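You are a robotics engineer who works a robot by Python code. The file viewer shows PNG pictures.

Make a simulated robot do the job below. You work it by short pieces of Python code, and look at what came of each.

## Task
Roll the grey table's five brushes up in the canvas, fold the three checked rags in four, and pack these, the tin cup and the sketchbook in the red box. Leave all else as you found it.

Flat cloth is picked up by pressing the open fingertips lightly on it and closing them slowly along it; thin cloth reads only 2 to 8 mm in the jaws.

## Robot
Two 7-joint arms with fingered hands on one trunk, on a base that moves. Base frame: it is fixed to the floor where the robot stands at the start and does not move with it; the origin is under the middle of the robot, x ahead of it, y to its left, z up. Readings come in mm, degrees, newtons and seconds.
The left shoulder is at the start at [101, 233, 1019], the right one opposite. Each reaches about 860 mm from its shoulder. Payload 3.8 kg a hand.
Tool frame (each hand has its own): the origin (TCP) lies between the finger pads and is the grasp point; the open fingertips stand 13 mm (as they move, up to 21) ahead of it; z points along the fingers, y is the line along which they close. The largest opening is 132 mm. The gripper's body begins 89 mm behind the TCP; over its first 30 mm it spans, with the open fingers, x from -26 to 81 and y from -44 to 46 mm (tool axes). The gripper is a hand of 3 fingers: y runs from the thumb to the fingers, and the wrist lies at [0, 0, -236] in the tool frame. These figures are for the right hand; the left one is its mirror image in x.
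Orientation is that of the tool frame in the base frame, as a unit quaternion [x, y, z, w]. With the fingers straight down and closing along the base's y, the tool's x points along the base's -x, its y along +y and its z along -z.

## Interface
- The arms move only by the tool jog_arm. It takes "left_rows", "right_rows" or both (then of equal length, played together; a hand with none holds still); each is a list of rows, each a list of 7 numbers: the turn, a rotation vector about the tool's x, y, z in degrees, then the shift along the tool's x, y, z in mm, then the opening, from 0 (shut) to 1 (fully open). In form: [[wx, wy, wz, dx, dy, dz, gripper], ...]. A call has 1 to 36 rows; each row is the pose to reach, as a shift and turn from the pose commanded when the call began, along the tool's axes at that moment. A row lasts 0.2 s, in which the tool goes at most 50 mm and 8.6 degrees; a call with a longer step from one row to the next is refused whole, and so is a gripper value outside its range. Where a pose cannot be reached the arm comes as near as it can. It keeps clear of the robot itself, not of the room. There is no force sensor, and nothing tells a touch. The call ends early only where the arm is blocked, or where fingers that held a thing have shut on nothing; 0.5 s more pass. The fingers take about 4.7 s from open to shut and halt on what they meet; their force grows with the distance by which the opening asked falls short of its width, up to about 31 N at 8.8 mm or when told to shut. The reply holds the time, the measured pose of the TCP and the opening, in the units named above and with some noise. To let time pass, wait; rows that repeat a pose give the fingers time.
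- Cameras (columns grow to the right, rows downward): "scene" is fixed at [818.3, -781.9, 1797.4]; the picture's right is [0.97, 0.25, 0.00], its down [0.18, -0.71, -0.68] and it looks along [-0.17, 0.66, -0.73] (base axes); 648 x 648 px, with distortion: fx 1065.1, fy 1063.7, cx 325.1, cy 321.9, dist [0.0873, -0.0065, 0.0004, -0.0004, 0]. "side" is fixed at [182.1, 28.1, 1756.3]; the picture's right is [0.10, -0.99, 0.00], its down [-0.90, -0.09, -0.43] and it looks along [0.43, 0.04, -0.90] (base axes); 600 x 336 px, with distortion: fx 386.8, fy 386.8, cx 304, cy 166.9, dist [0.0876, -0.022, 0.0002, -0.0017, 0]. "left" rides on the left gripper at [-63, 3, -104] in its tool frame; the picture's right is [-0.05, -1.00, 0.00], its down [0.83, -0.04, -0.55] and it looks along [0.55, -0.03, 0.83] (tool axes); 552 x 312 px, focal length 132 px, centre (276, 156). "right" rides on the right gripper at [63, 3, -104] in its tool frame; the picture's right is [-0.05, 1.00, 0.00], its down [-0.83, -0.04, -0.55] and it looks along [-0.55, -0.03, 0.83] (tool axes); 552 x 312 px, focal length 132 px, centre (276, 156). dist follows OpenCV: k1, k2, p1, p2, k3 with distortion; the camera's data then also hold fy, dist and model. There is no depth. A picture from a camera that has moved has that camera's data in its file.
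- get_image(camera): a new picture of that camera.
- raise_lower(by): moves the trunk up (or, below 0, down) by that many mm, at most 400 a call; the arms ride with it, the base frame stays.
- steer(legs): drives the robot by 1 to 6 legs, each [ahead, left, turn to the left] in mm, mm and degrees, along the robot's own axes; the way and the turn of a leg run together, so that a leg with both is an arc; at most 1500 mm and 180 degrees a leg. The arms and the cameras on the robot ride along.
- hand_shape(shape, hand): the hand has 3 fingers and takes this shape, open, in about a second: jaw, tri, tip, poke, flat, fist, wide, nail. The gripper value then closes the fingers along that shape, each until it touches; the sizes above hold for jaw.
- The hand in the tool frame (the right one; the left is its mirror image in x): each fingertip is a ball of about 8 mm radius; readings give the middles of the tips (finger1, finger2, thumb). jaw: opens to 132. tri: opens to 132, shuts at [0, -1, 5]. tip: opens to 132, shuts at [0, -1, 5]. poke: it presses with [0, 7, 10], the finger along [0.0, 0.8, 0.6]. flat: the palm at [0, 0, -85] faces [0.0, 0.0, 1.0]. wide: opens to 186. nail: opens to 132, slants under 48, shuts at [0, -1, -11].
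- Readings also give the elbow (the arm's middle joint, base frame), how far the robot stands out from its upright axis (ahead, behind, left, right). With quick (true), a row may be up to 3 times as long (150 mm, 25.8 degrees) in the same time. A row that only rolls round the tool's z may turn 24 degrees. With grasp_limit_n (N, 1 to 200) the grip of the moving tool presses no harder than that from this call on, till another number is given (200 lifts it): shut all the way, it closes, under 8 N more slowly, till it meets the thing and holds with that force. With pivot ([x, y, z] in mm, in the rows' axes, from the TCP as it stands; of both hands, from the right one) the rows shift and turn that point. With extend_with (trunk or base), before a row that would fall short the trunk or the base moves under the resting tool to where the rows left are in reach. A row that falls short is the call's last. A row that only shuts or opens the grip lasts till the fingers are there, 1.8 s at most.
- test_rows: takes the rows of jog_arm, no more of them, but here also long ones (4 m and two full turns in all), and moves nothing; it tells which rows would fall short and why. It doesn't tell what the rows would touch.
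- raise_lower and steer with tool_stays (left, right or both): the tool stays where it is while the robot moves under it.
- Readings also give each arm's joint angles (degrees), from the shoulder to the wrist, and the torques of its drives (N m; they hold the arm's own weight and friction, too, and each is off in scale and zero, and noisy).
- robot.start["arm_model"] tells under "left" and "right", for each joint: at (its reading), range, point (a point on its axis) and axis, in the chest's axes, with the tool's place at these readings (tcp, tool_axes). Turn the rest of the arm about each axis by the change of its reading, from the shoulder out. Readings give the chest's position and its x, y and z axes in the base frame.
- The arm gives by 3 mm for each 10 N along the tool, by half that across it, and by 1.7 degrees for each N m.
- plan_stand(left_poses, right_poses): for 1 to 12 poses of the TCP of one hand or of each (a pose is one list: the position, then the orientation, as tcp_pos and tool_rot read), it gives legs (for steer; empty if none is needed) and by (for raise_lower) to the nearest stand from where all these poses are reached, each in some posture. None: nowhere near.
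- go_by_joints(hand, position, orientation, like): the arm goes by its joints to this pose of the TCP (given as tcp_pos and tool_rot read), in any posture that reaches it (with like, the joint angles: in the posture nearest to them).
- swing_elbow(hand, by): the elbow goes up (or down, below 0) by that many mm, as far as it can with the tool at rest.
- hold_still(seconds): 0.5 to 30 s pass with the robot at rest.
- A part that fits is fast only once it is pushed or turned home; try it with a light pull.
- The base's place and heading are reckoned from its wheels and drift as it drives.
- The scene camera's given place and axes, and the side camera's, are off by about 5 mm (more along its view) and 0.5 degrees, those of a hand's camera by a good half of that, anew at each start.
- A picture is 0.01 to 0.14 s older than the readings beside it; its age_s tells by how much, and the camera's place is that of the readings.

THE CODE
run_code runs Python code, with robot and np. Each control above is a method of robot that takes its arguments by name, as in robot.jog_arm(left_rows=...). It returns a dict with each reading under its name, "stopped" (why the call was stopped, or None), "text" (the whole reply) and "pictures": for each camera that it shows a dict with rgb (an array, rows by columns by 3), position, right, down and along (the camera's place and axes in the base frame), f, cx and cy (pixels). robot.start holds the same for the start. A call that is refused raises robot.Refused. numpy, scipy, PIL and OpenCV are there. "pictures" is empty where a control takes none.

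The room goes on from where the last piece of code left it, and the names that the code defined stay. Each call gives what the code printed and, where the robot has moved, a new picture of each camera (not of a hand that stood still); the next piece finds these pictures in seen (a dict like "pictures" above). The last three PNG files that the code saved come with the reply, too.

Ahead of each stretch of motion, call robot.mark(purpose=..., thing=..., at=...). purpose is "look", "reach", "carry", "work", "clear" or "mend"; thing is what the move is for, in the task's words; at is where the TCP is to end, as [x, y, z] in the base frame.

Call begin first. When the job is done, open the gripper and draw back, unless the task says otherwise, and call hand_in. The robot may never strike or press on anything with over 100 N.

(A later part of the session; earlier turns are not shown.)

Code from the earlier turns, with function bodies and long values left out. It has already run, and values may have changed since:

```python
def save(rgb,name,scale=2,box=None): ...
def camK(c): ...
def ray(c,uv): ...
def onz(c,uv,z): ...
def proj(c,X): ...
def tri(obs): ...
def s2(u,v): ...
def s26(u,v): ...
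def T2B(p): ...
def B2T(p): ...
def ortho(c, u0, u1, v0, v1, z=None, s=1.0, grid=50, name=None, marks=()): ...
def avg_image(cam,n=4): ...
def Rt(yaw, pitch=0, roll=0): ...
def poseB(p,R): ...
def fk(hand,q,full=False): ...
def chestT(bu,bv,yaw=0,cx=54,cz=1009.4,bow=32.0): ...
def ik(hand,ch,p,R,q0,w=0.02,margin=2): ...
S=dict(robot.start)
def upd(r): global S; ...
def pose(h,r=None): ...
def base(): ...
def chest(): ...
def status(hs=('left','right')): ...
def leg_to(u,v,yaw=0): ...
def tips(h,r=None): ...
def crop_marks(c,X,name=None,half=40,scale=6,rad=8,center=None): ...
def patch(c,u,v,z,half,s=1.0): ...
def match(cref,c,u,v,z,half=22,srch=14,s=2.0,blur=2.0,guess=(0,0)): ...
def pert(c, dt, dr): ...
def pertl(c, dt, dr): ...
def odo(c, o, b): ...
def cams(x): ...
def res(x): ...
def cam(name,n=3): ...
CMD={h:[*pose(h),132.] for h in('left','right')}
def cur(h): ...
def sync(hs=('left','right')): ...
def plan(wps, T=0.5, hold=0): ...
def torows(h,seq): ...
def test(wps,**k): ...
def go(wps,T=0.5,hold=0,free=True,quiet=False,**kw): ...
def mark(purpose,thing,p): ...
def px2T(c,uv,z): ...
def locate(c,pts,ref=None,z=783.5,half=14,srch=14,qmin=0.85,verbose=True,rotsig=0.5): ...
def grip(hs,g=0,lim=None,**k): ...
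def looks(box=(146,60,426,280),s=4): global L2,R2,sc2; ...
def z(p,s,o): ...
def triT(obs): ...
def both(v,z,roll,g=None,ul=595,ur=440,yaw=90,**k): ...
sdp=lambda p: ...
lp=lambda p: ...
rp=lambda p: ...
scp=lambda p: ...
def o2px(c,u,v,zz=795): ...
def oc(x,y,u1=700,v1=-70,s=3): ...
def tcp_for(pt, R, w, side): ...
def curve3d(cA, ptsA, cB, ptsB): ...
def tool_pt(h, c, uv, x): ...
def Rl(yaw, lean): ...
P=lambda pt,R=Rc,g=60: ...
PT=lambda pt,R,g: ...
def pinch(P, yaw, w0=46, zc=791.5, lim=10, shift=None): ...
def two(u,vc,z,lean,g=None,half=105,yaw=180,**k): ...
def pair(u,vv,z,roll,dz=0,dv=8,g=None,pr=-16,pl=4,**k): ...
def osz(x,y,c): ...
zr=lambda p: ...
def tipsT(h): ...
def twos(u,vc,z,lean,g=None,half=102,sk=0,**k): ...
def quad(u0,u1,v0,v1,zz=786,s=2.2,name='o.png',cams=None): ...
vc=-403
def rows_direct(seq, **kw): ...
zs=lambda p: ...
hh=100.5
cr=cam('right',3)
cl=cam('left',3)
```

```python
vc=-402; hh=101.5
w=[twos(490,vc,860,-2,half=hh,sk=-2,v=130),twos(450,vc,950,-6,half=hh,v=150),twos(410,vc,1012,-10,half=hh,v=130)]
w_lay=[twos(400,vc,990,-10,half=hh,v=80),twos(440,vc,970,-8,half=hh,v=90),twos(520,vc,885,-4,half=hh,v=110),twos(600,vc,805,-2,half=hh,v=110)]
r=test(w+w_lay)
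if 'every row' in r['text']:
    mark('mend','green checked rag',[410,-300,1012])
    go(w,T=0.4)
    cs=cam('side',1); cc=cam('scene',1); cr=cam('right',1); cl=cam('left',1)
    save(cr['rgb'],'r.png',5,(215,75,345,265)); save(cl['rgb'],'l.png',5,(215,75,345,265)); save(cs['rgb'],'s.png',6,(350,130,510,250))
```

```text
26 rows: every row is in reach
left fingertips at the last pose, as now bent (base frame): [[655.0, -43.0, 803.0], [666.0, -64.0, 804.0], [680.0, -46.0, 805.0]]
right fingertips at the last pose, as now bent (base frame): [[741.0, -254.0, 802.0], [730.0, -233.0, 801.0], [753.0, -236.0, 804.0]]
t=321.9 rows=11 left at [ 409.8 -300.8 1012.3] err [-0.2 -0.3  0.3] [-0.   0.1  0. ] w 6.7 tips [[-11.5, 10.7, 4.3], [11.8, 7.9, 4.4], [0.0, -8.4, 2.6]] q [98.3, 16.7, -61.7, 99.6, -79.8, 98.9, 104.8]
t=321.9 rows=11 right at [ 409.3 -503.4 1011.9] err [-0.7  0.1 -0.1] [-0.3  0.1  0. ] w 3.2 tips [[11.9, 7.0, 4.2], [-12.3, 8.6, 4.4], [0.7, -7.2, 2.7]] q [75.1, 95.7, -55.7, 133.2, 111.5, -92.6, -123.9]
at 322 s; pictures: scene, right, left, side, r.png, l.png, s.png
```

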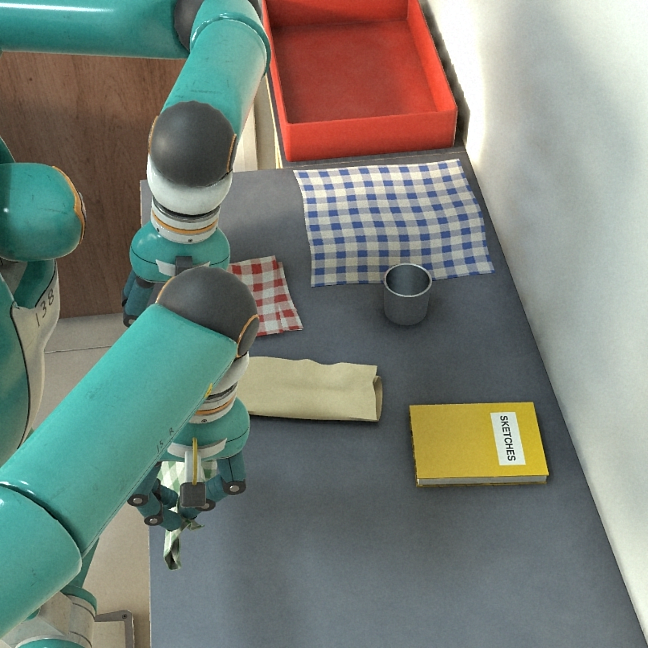

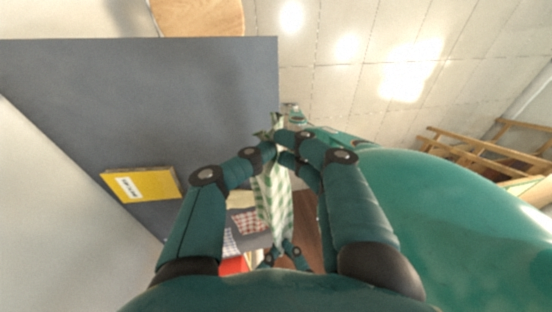

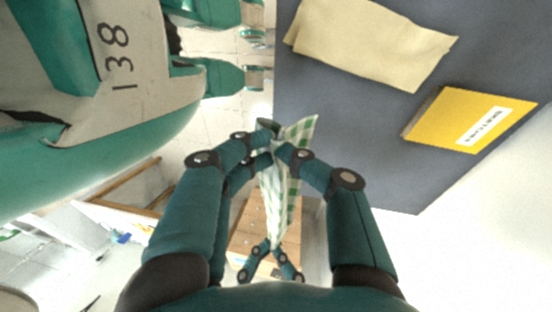

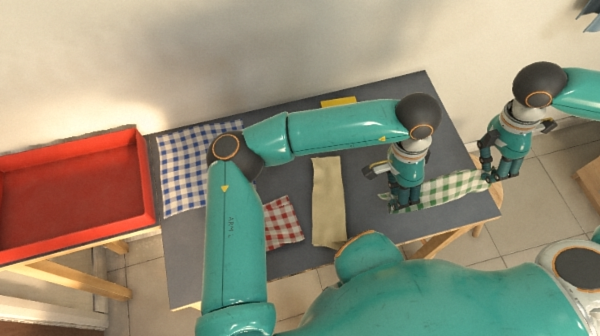

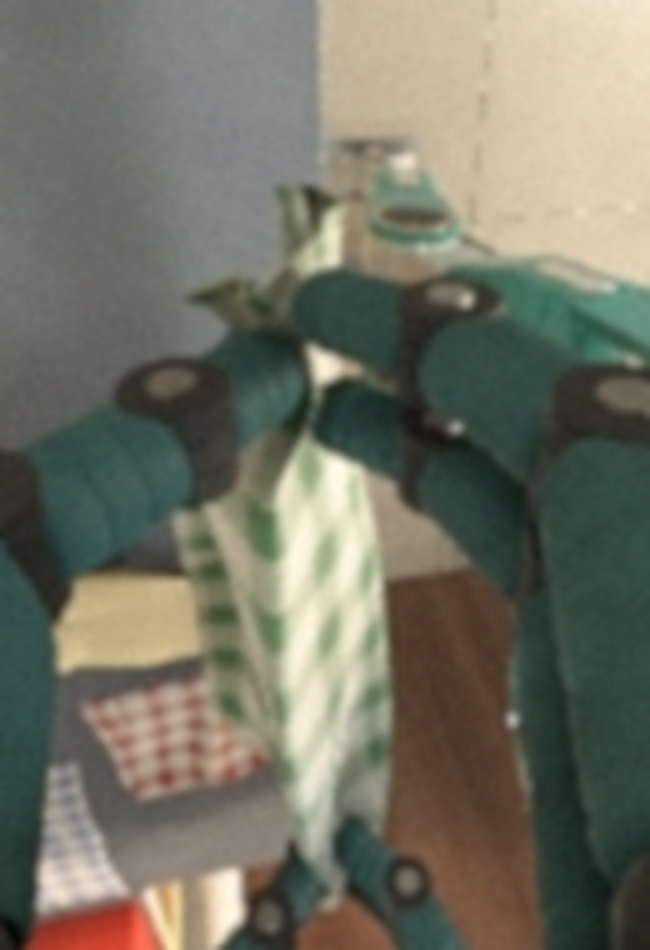

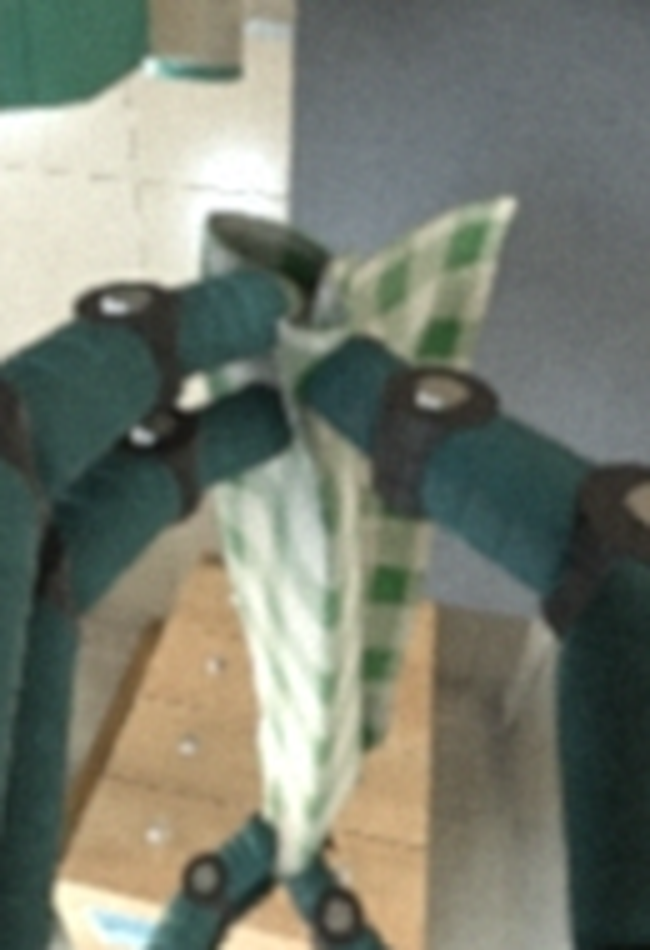

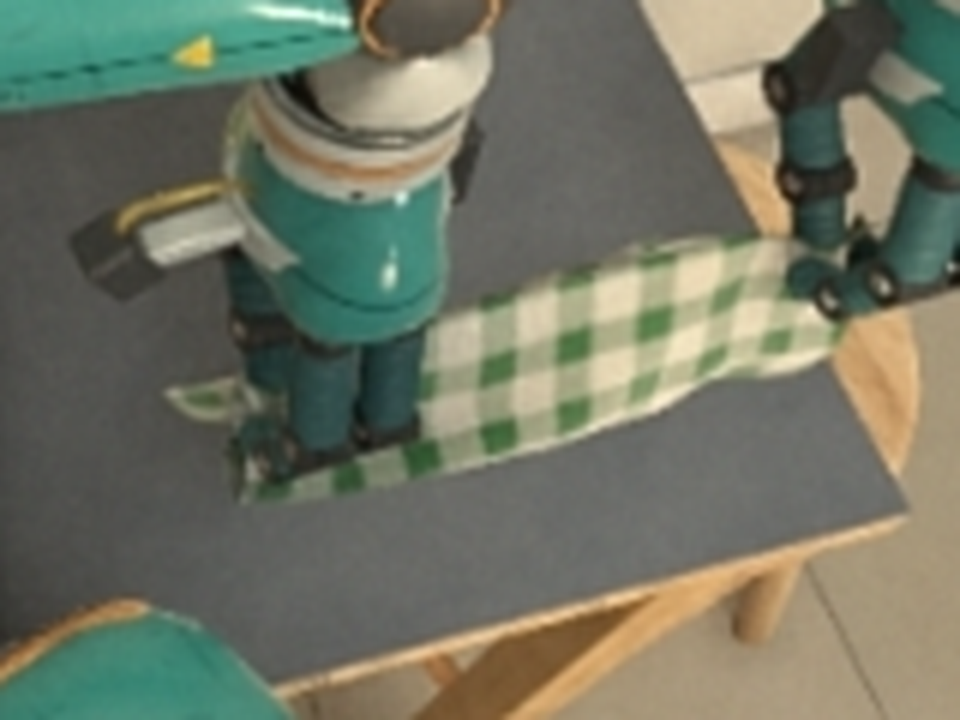

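```python
cc=cam('scene',6); cr=cam('right',5); cl=cam('left',5)
save(cc['rgb'],'sc.png',9,(135,455,235,580)); save(cr['rgb'],'r.png',10,(240,100,305,200)); save(cl['rgb'],'l.png',9,(250,170,320,265))
```

```text
at 322 s; pictures: sc.png, r.png, l.png
```

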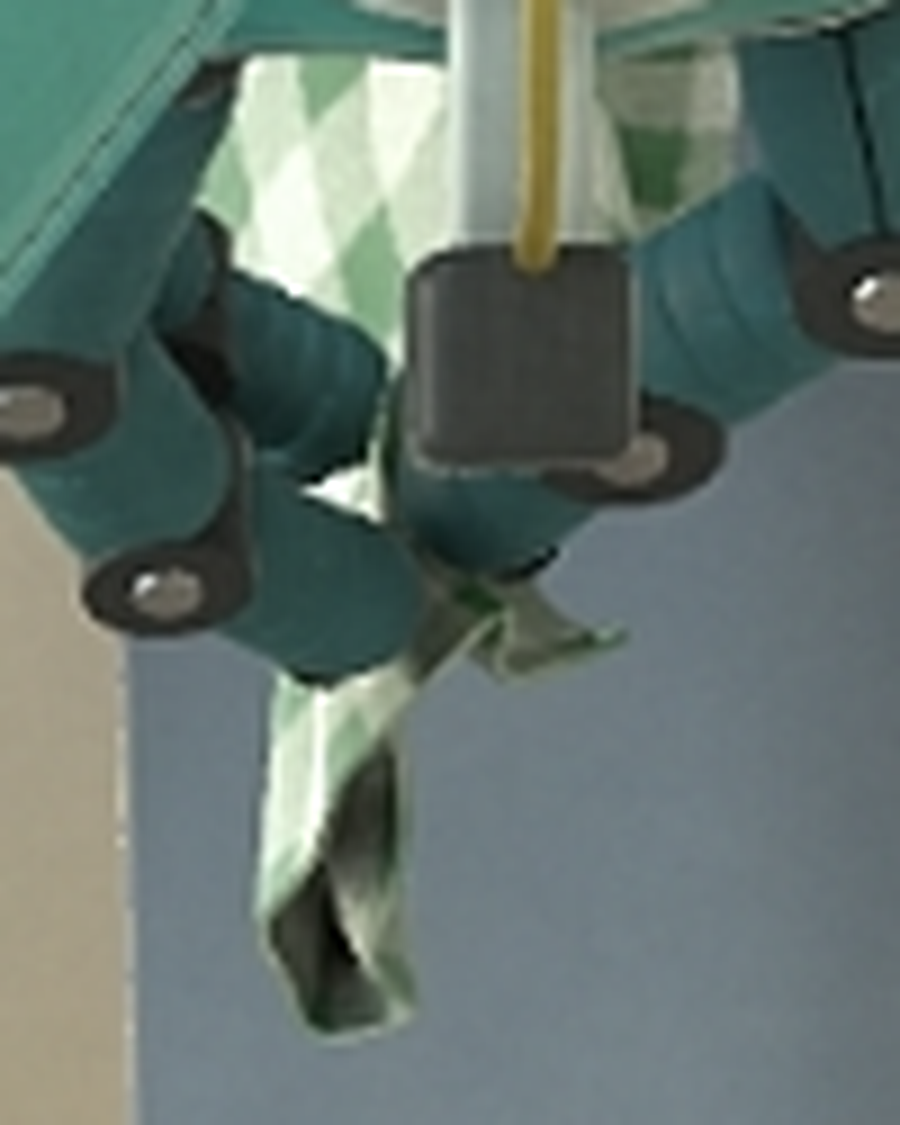

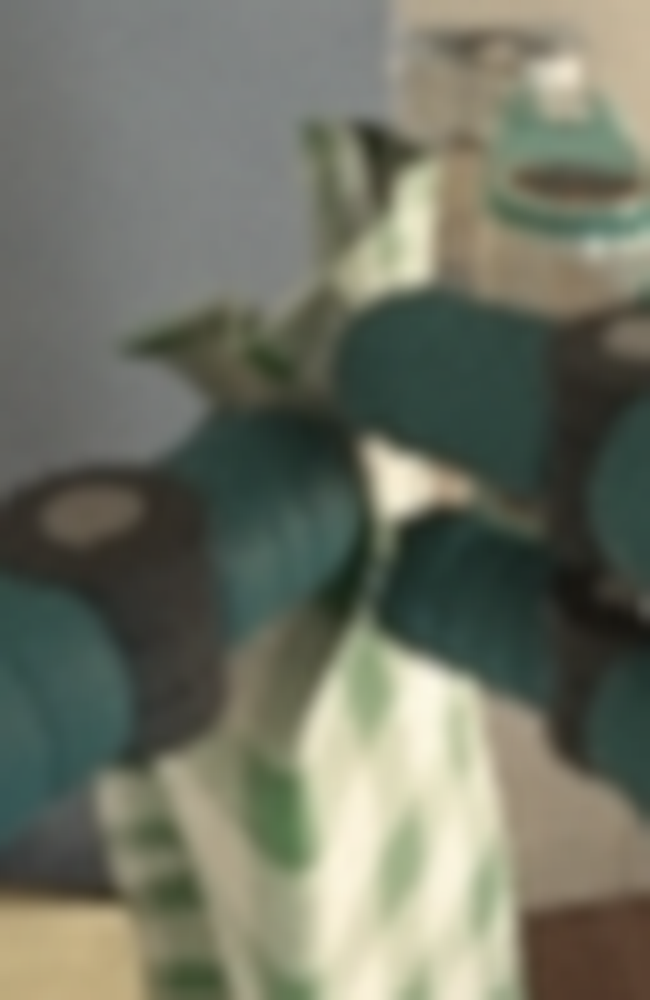

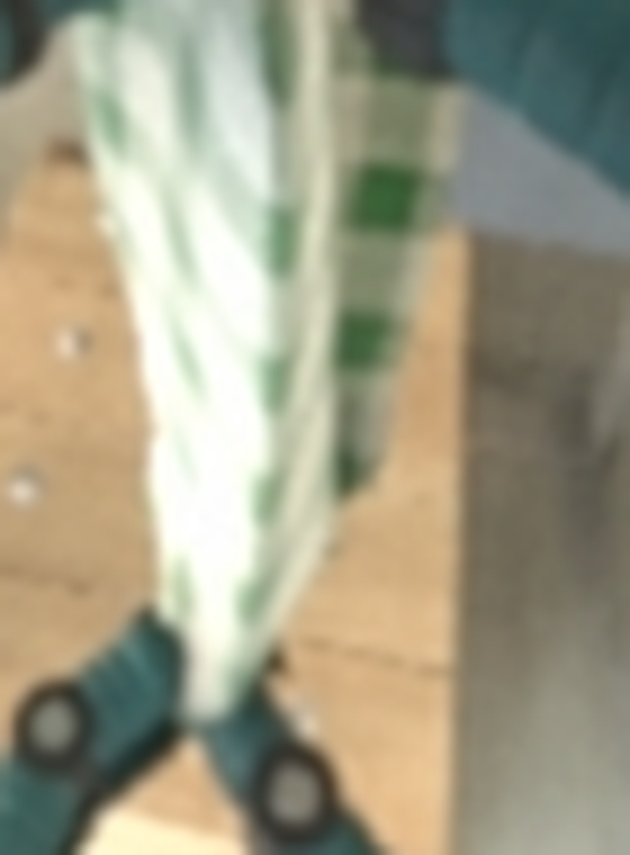

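```python
mark('mend','green checked rag',[580,-300,1012])
seq=[twos(u,vc,zz,ln,half=hh) for u,zz,ln in[(430,1013,-8),(470,1014,-5),(518,1015,-2),(566,1015,0),(604,1015,0),(558,1015,0),(604,1015,0),(558,1015,0),(580,1012,0)]]
rows_direct(seq)
cs=cam('side',1); cc=cam('scene',1); cr=cam('right',1); cl=cam('left',1)
save(cr['rgb'],'r.png',5,(215,75,345,265)); save(cl['rgb'],'l.png',5,(215,75,345,265)); save(cs['rgb'],'s.png',6,(340,90,500,210))
```

```text
325.1 left [ 580.1 -301.3 1011.1] 6.7
325.1 right [ 580.8 -503.8 1011.6] 3.0
at 326 s; pictures: scene, right, left, side, r.png, l.png, s.png
```

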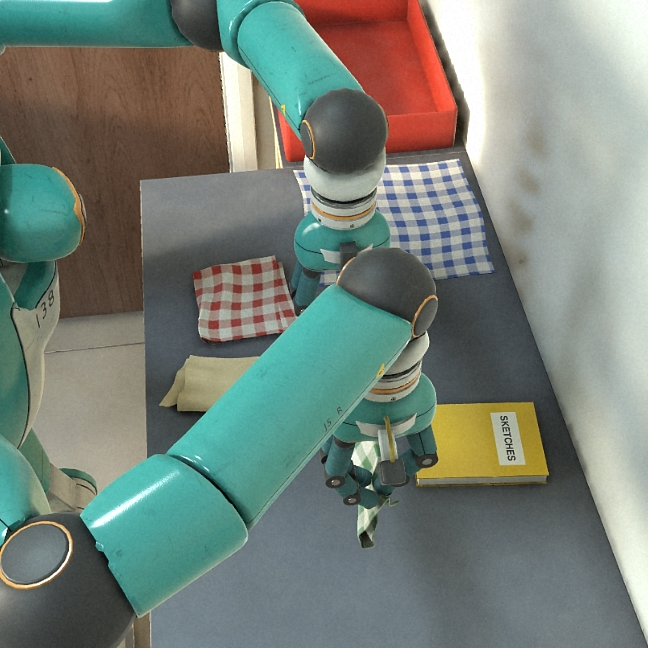

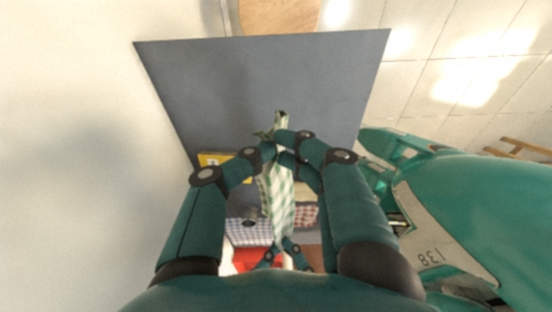

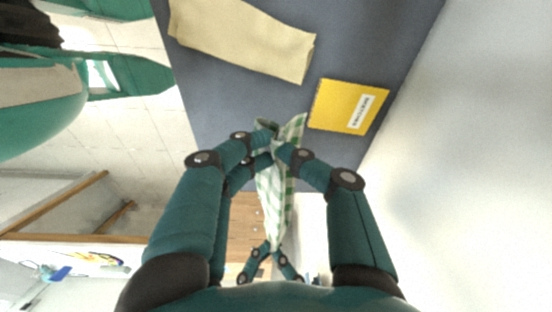

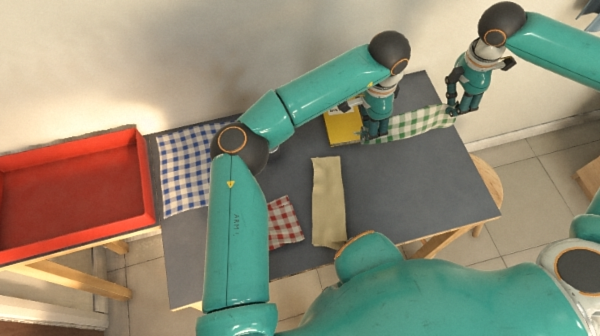

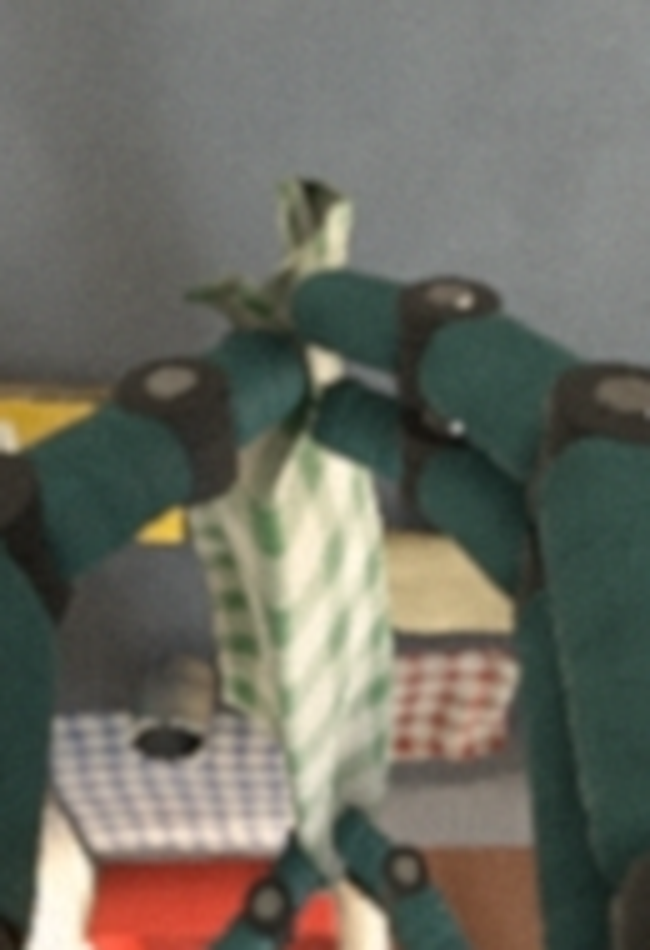

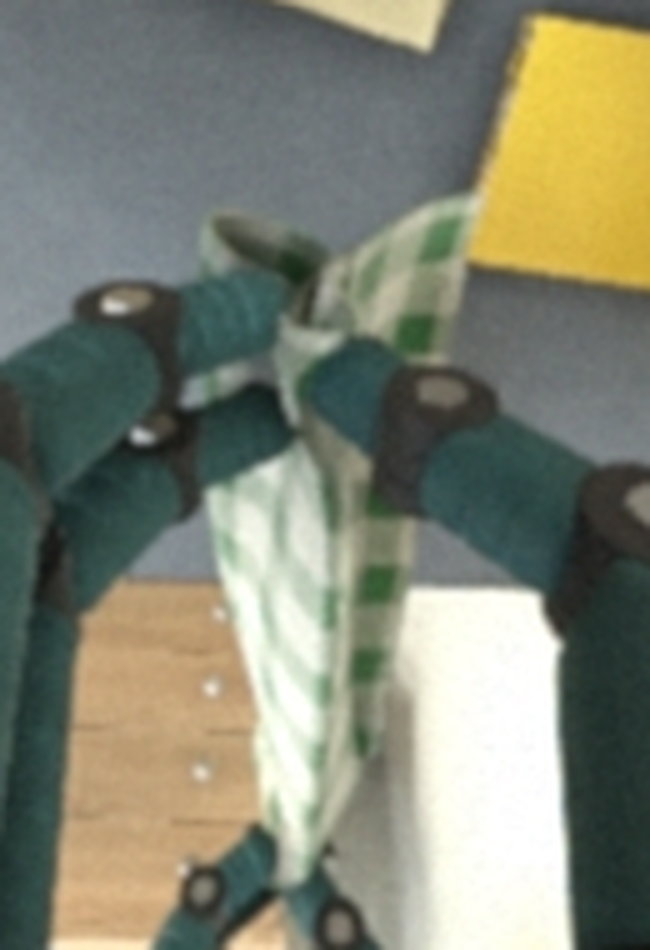

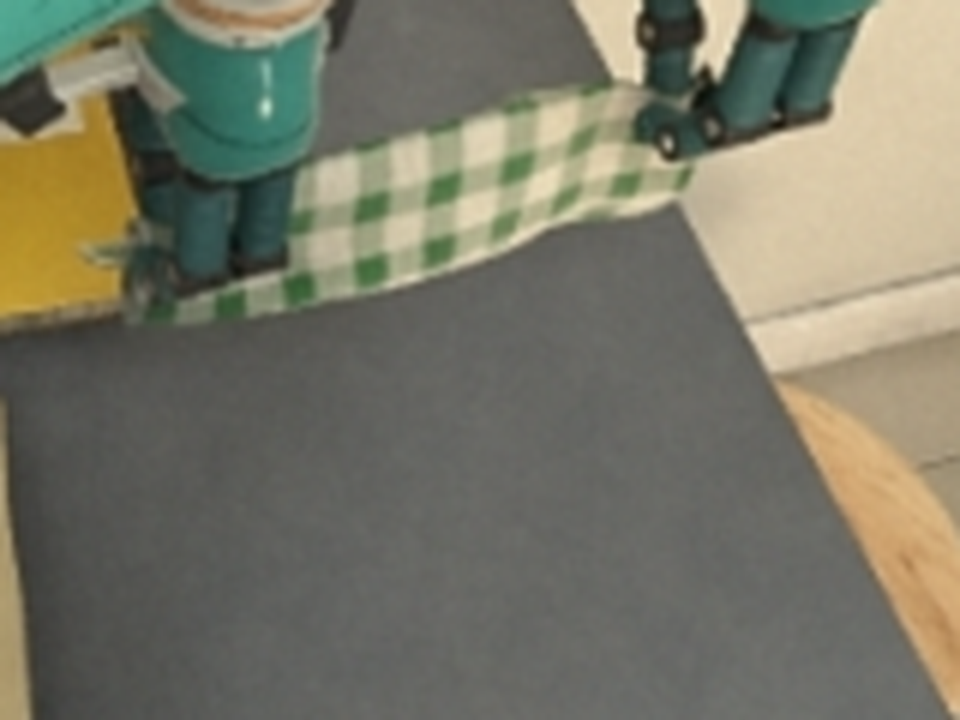

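```python
cs=cam('side',3); cc=cam('scene',3); cr=cam('right',3); cl=cam('left',3)
save(cl['rgb'],'l.png',10,(245,100,320,175)); save(cs['rgb'],'s.png',14,(345,110,400,155)); save(cc['rgb'],'sc.png',8,(325,430,425,555))
zs=lambda p:z(p,6,(340,90)); zl=lambda p:z(p,5,(215,75))
print('C3',triT([(cs,zs((80,245))),(cl,zl((478,192)))]))
print('loopL',triT([(cs,zs((130,322))),(cl,zl((215,212)))]))
print('loopR',triT([(cc,(366,547)),(cr,zl((300,180)))]))
```

```text
C3 (array([ 628.7, -293.3,  918.9]), [2.3, 2.3])
loopL (array([ 559. , -283.5,  978.4]), [1.3, 1.3])
loopR (array([ 577.1, -514.8,  925. ]), [6.0, 6.0])
at 327 s; pictures: l.png, s.png, sc.png
```

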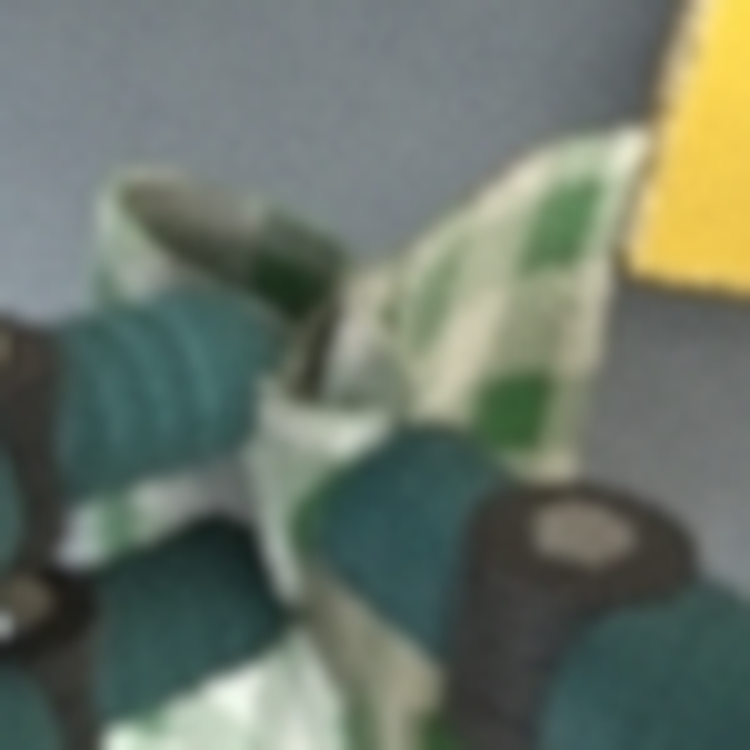

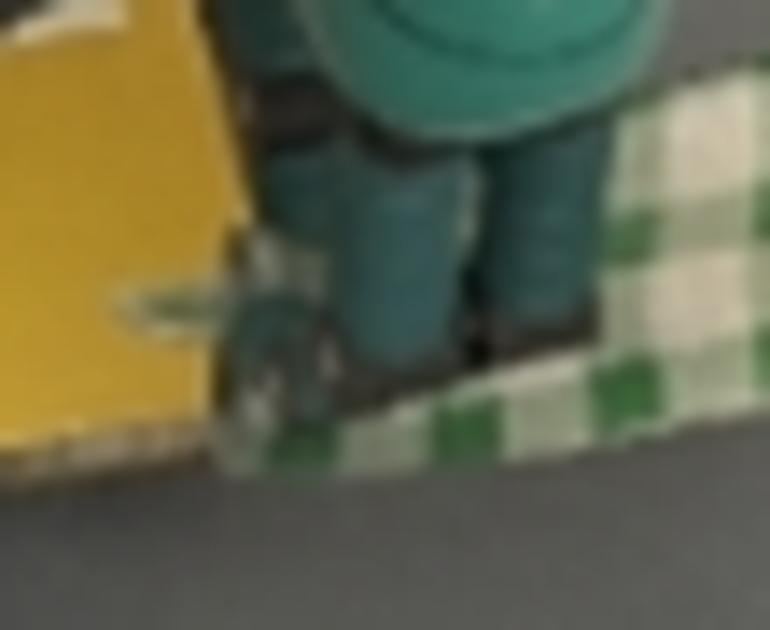

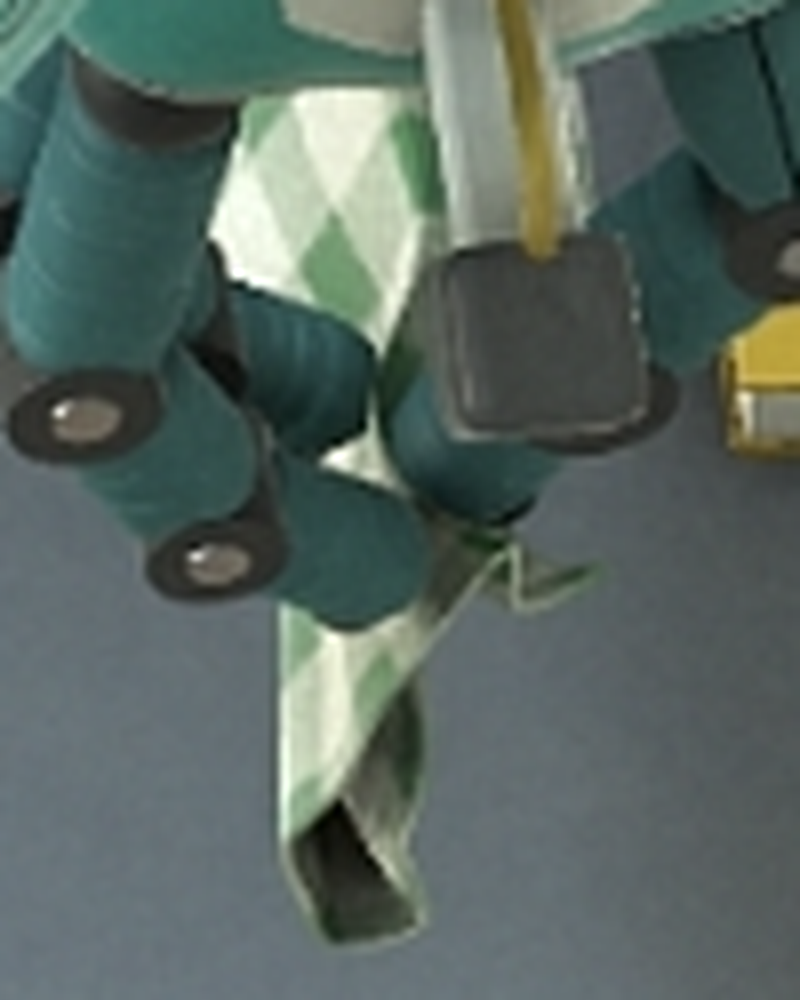

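```python
def LR(pl,pr,yaw,lean=0,g=None,**k): return {'left':(pl,Rl(yaw,lean),g),'right':(pr,Rl(yaw,lean),g),**k}
w=[LR([528,-304,900],[480,-499,892],170,v=170),LR([505,-302,868],[499,-503,860],178,3,v=80),LR([480,-303,835],[520,-500,830],187,5,v=80),LR([458,-306,803],[536,-492,803],195,6,v=80)]
r=test(w)
if 'every row' in r['text']:
    mark('mend','green checked rag',[458,-306,803])
    go(w,T=0.4)
    cs=cam('side',3); cc=cam('scene',3); cr=cam('right',3); cl=cam('left',3)
    quad(380,600,-560,-250)
    save(cr['rgb'],'r.png',2); save(cl['rgb'],'l.png',2)
```

```text
15 rows: every row is in reach
left fingertips at the last pose, as now bent (base frame): [[526.0, -104.0, 800.0], [543.0, -121.0, 801.0], [548.0, -102.0, 805.0]]
right fingertips at the last pose, as now bent (base frame): [[684.0, -266.0, 798.0], [668.0, -248.0, 797.0], [688.0, -248.0, 801.0]]
t=331.0 rows=14 left at [ 458.3 -306.1  802.6] err [ 0.3 -0.1 -0.4] [ 0.1  0.2 -0.1] w 6.7 tips [[-11.5, 10.7, 4.3], [11.8, 7.9, 4.4], [0.0, -8.4, 2.6]] q [83.2, 10.1, -82.3, 94.0, -113.9, 86.5, 117.3]
t=331.0 rows=14 right at [ 536.3 -491.4  802.8] err [ 0.3  0.6 -0.2] [-0.3 -0.5  0.1] w 3.0 tips [[11.9, 7.0, 4.2], [-12.0, 8.2, 5.2], [-0.3, -6.8, 3.6]] q [59.8, 74.9, -70.5, 115.1, 70.4, -66.7, -138.4]
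at 331 s; pictures: scene, right, left, side, o.png, r.png, l.png
```

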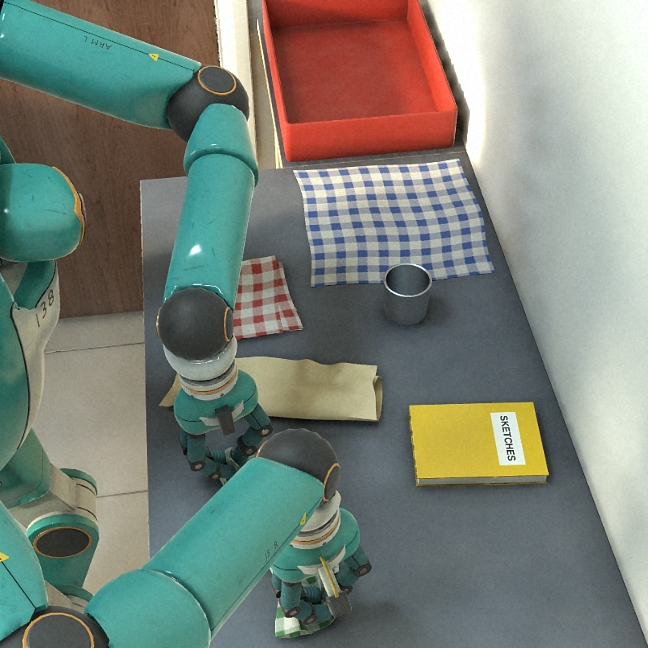

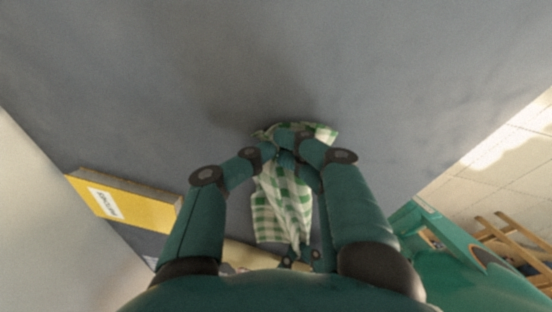

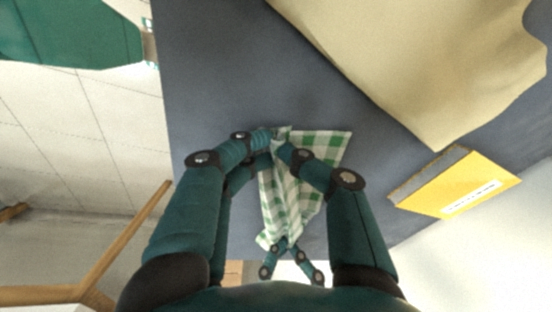

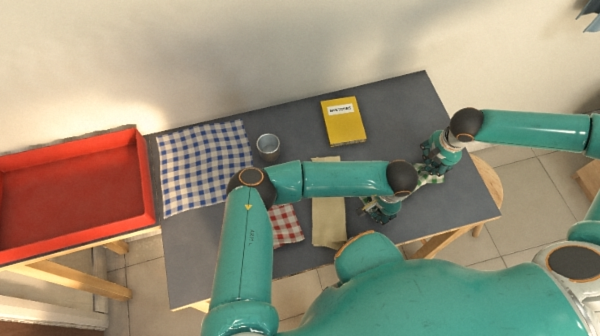

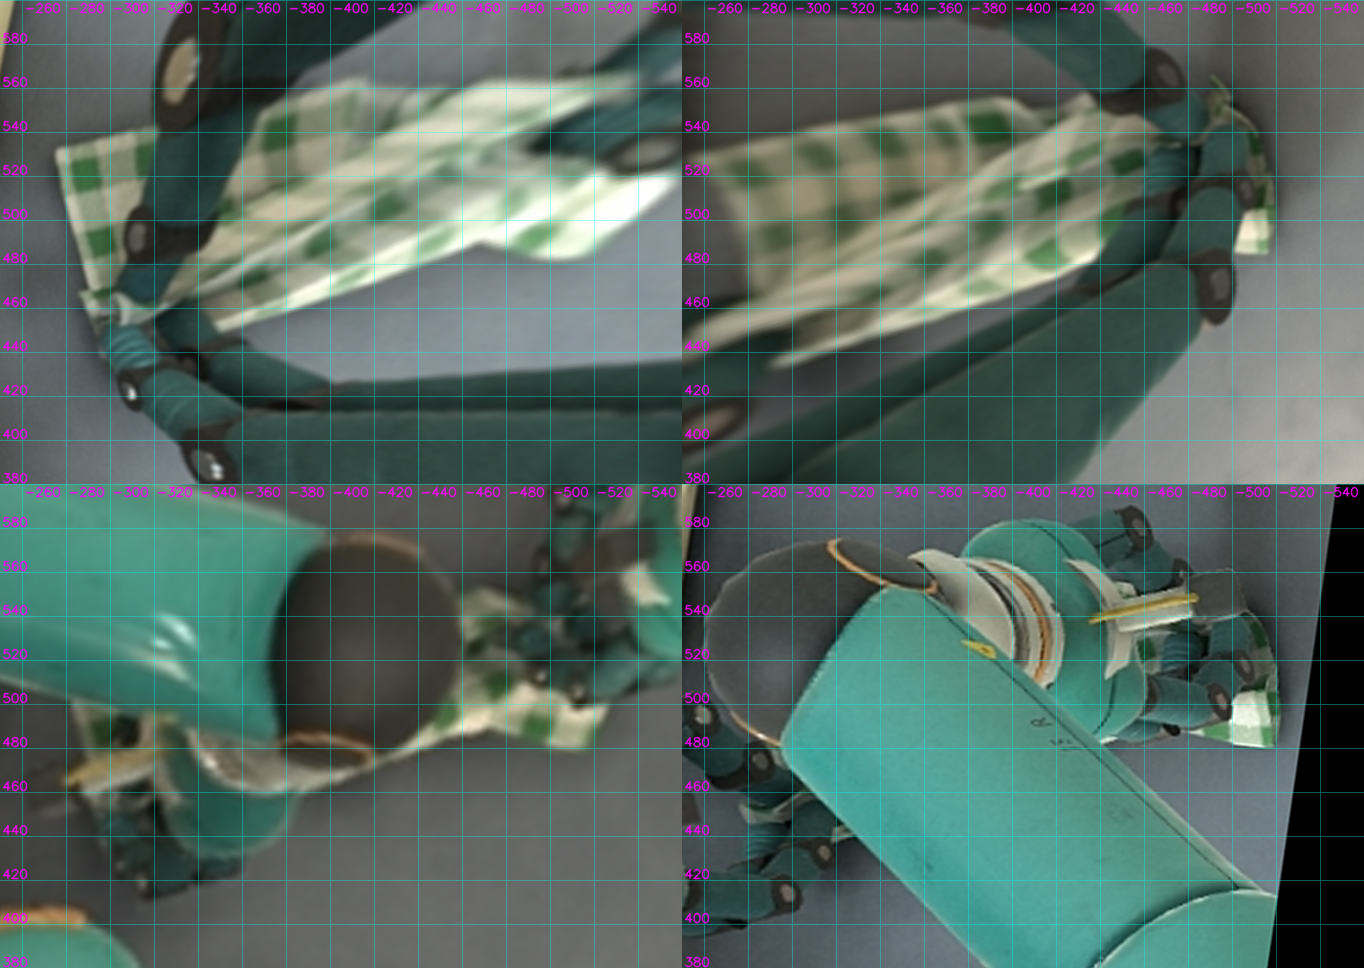

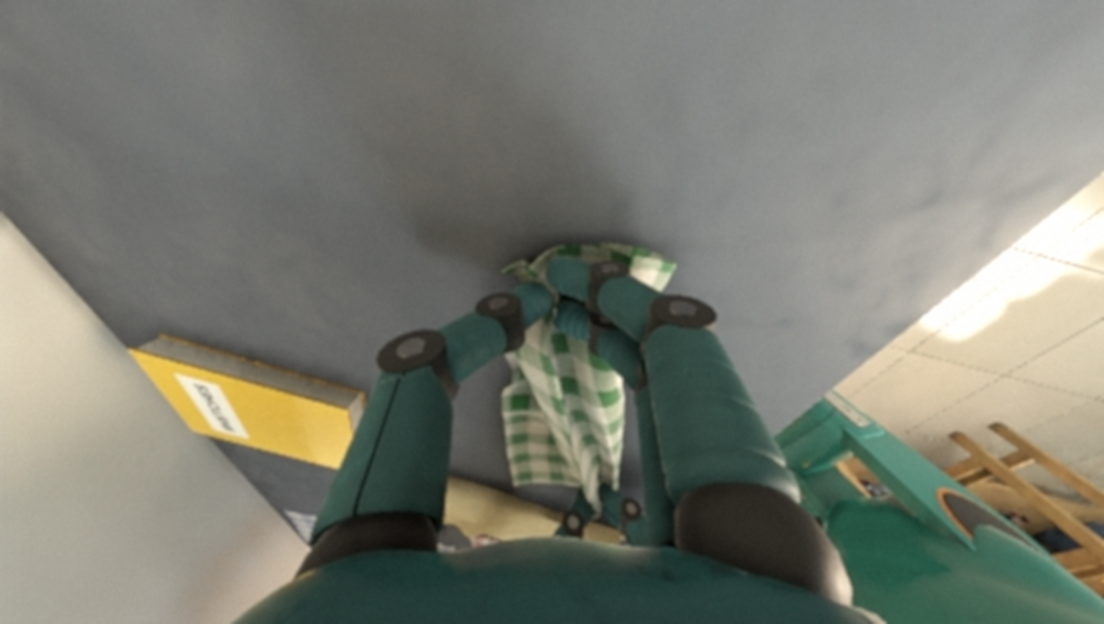

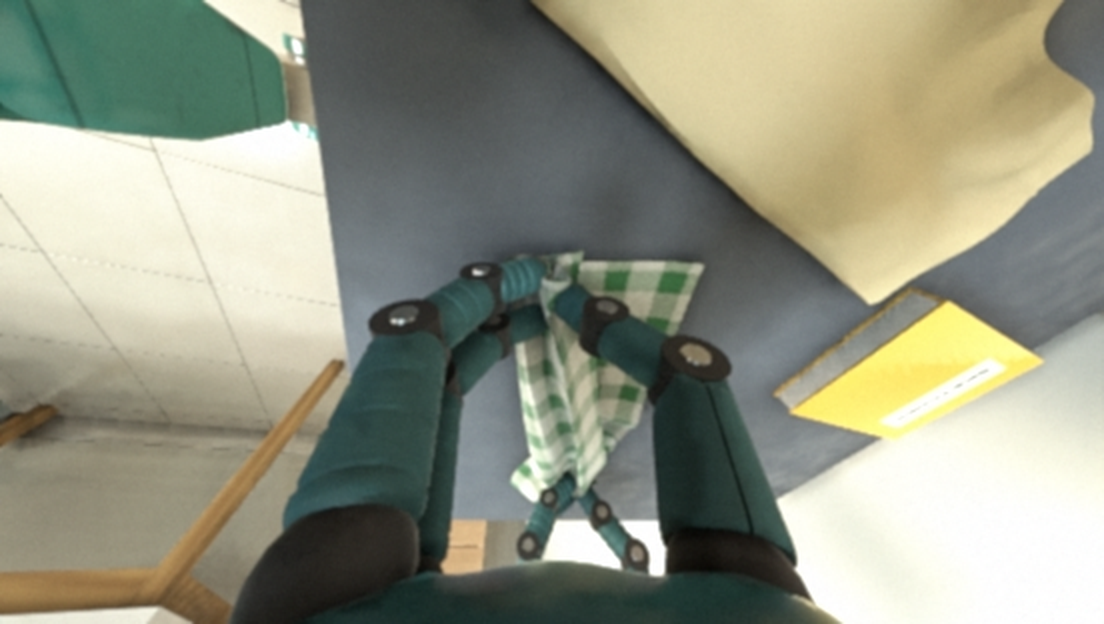

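```python
mark('mend','green checked rag',[507,-303,835])
for h in('left','right'): CMD[h][2]=float(S[h+'_grip_width'])
w=[LR([449,-308,804],[526,-494,804],195,4,g=24,t=0.7),LR([450,-308,832],[526,-494,834],193,0,g=30,v=110),LR([505,-300,840],[528,-450,845],190,-1.5,g=32,v=120)]
go(w,T=0.3)
cs=cam('side',3); cc=cam('scene',3); cr=cam('right',3); cl=cam('left',3)
quad(380,600,-560,-250)
save(cr['rgb'],'r.png',6,(200,70,360,230)); save(cl['rgb'],'l.png',6,(200,95,360,240))
```

```text
t=333.3 rows=9 left at [ 504.9 -299.5  839.9] err [-0.1  0.5 -0.1] [-0.1 -0.3  0. ] w 32.3 tips [[-12.6, 23.5, 5.4], [12.5, 23.3, 5.0], [-0.3, -24.0, 3.6]] q [85.3, 14.0, -75.6, 86.1, -103.5, 86.3, 99.2]
t=333.3 rows=9 right at [ 528.7 -450.2  845. ] err [ 0.7 -0.2  0. ] [-0.1  0.1  0.2] w 30.6 tips [[11.9, 23.2, 4.7], [-11.9, 23.7, 5.4], [-0.7, -25.1, 3.4]] q [68.5, 69.4, -70.5, 114.4, 80.5, -78.8, -130.5]
at 333 s; pictures: scene, right, left, side, o.png, r.png, l.png
```

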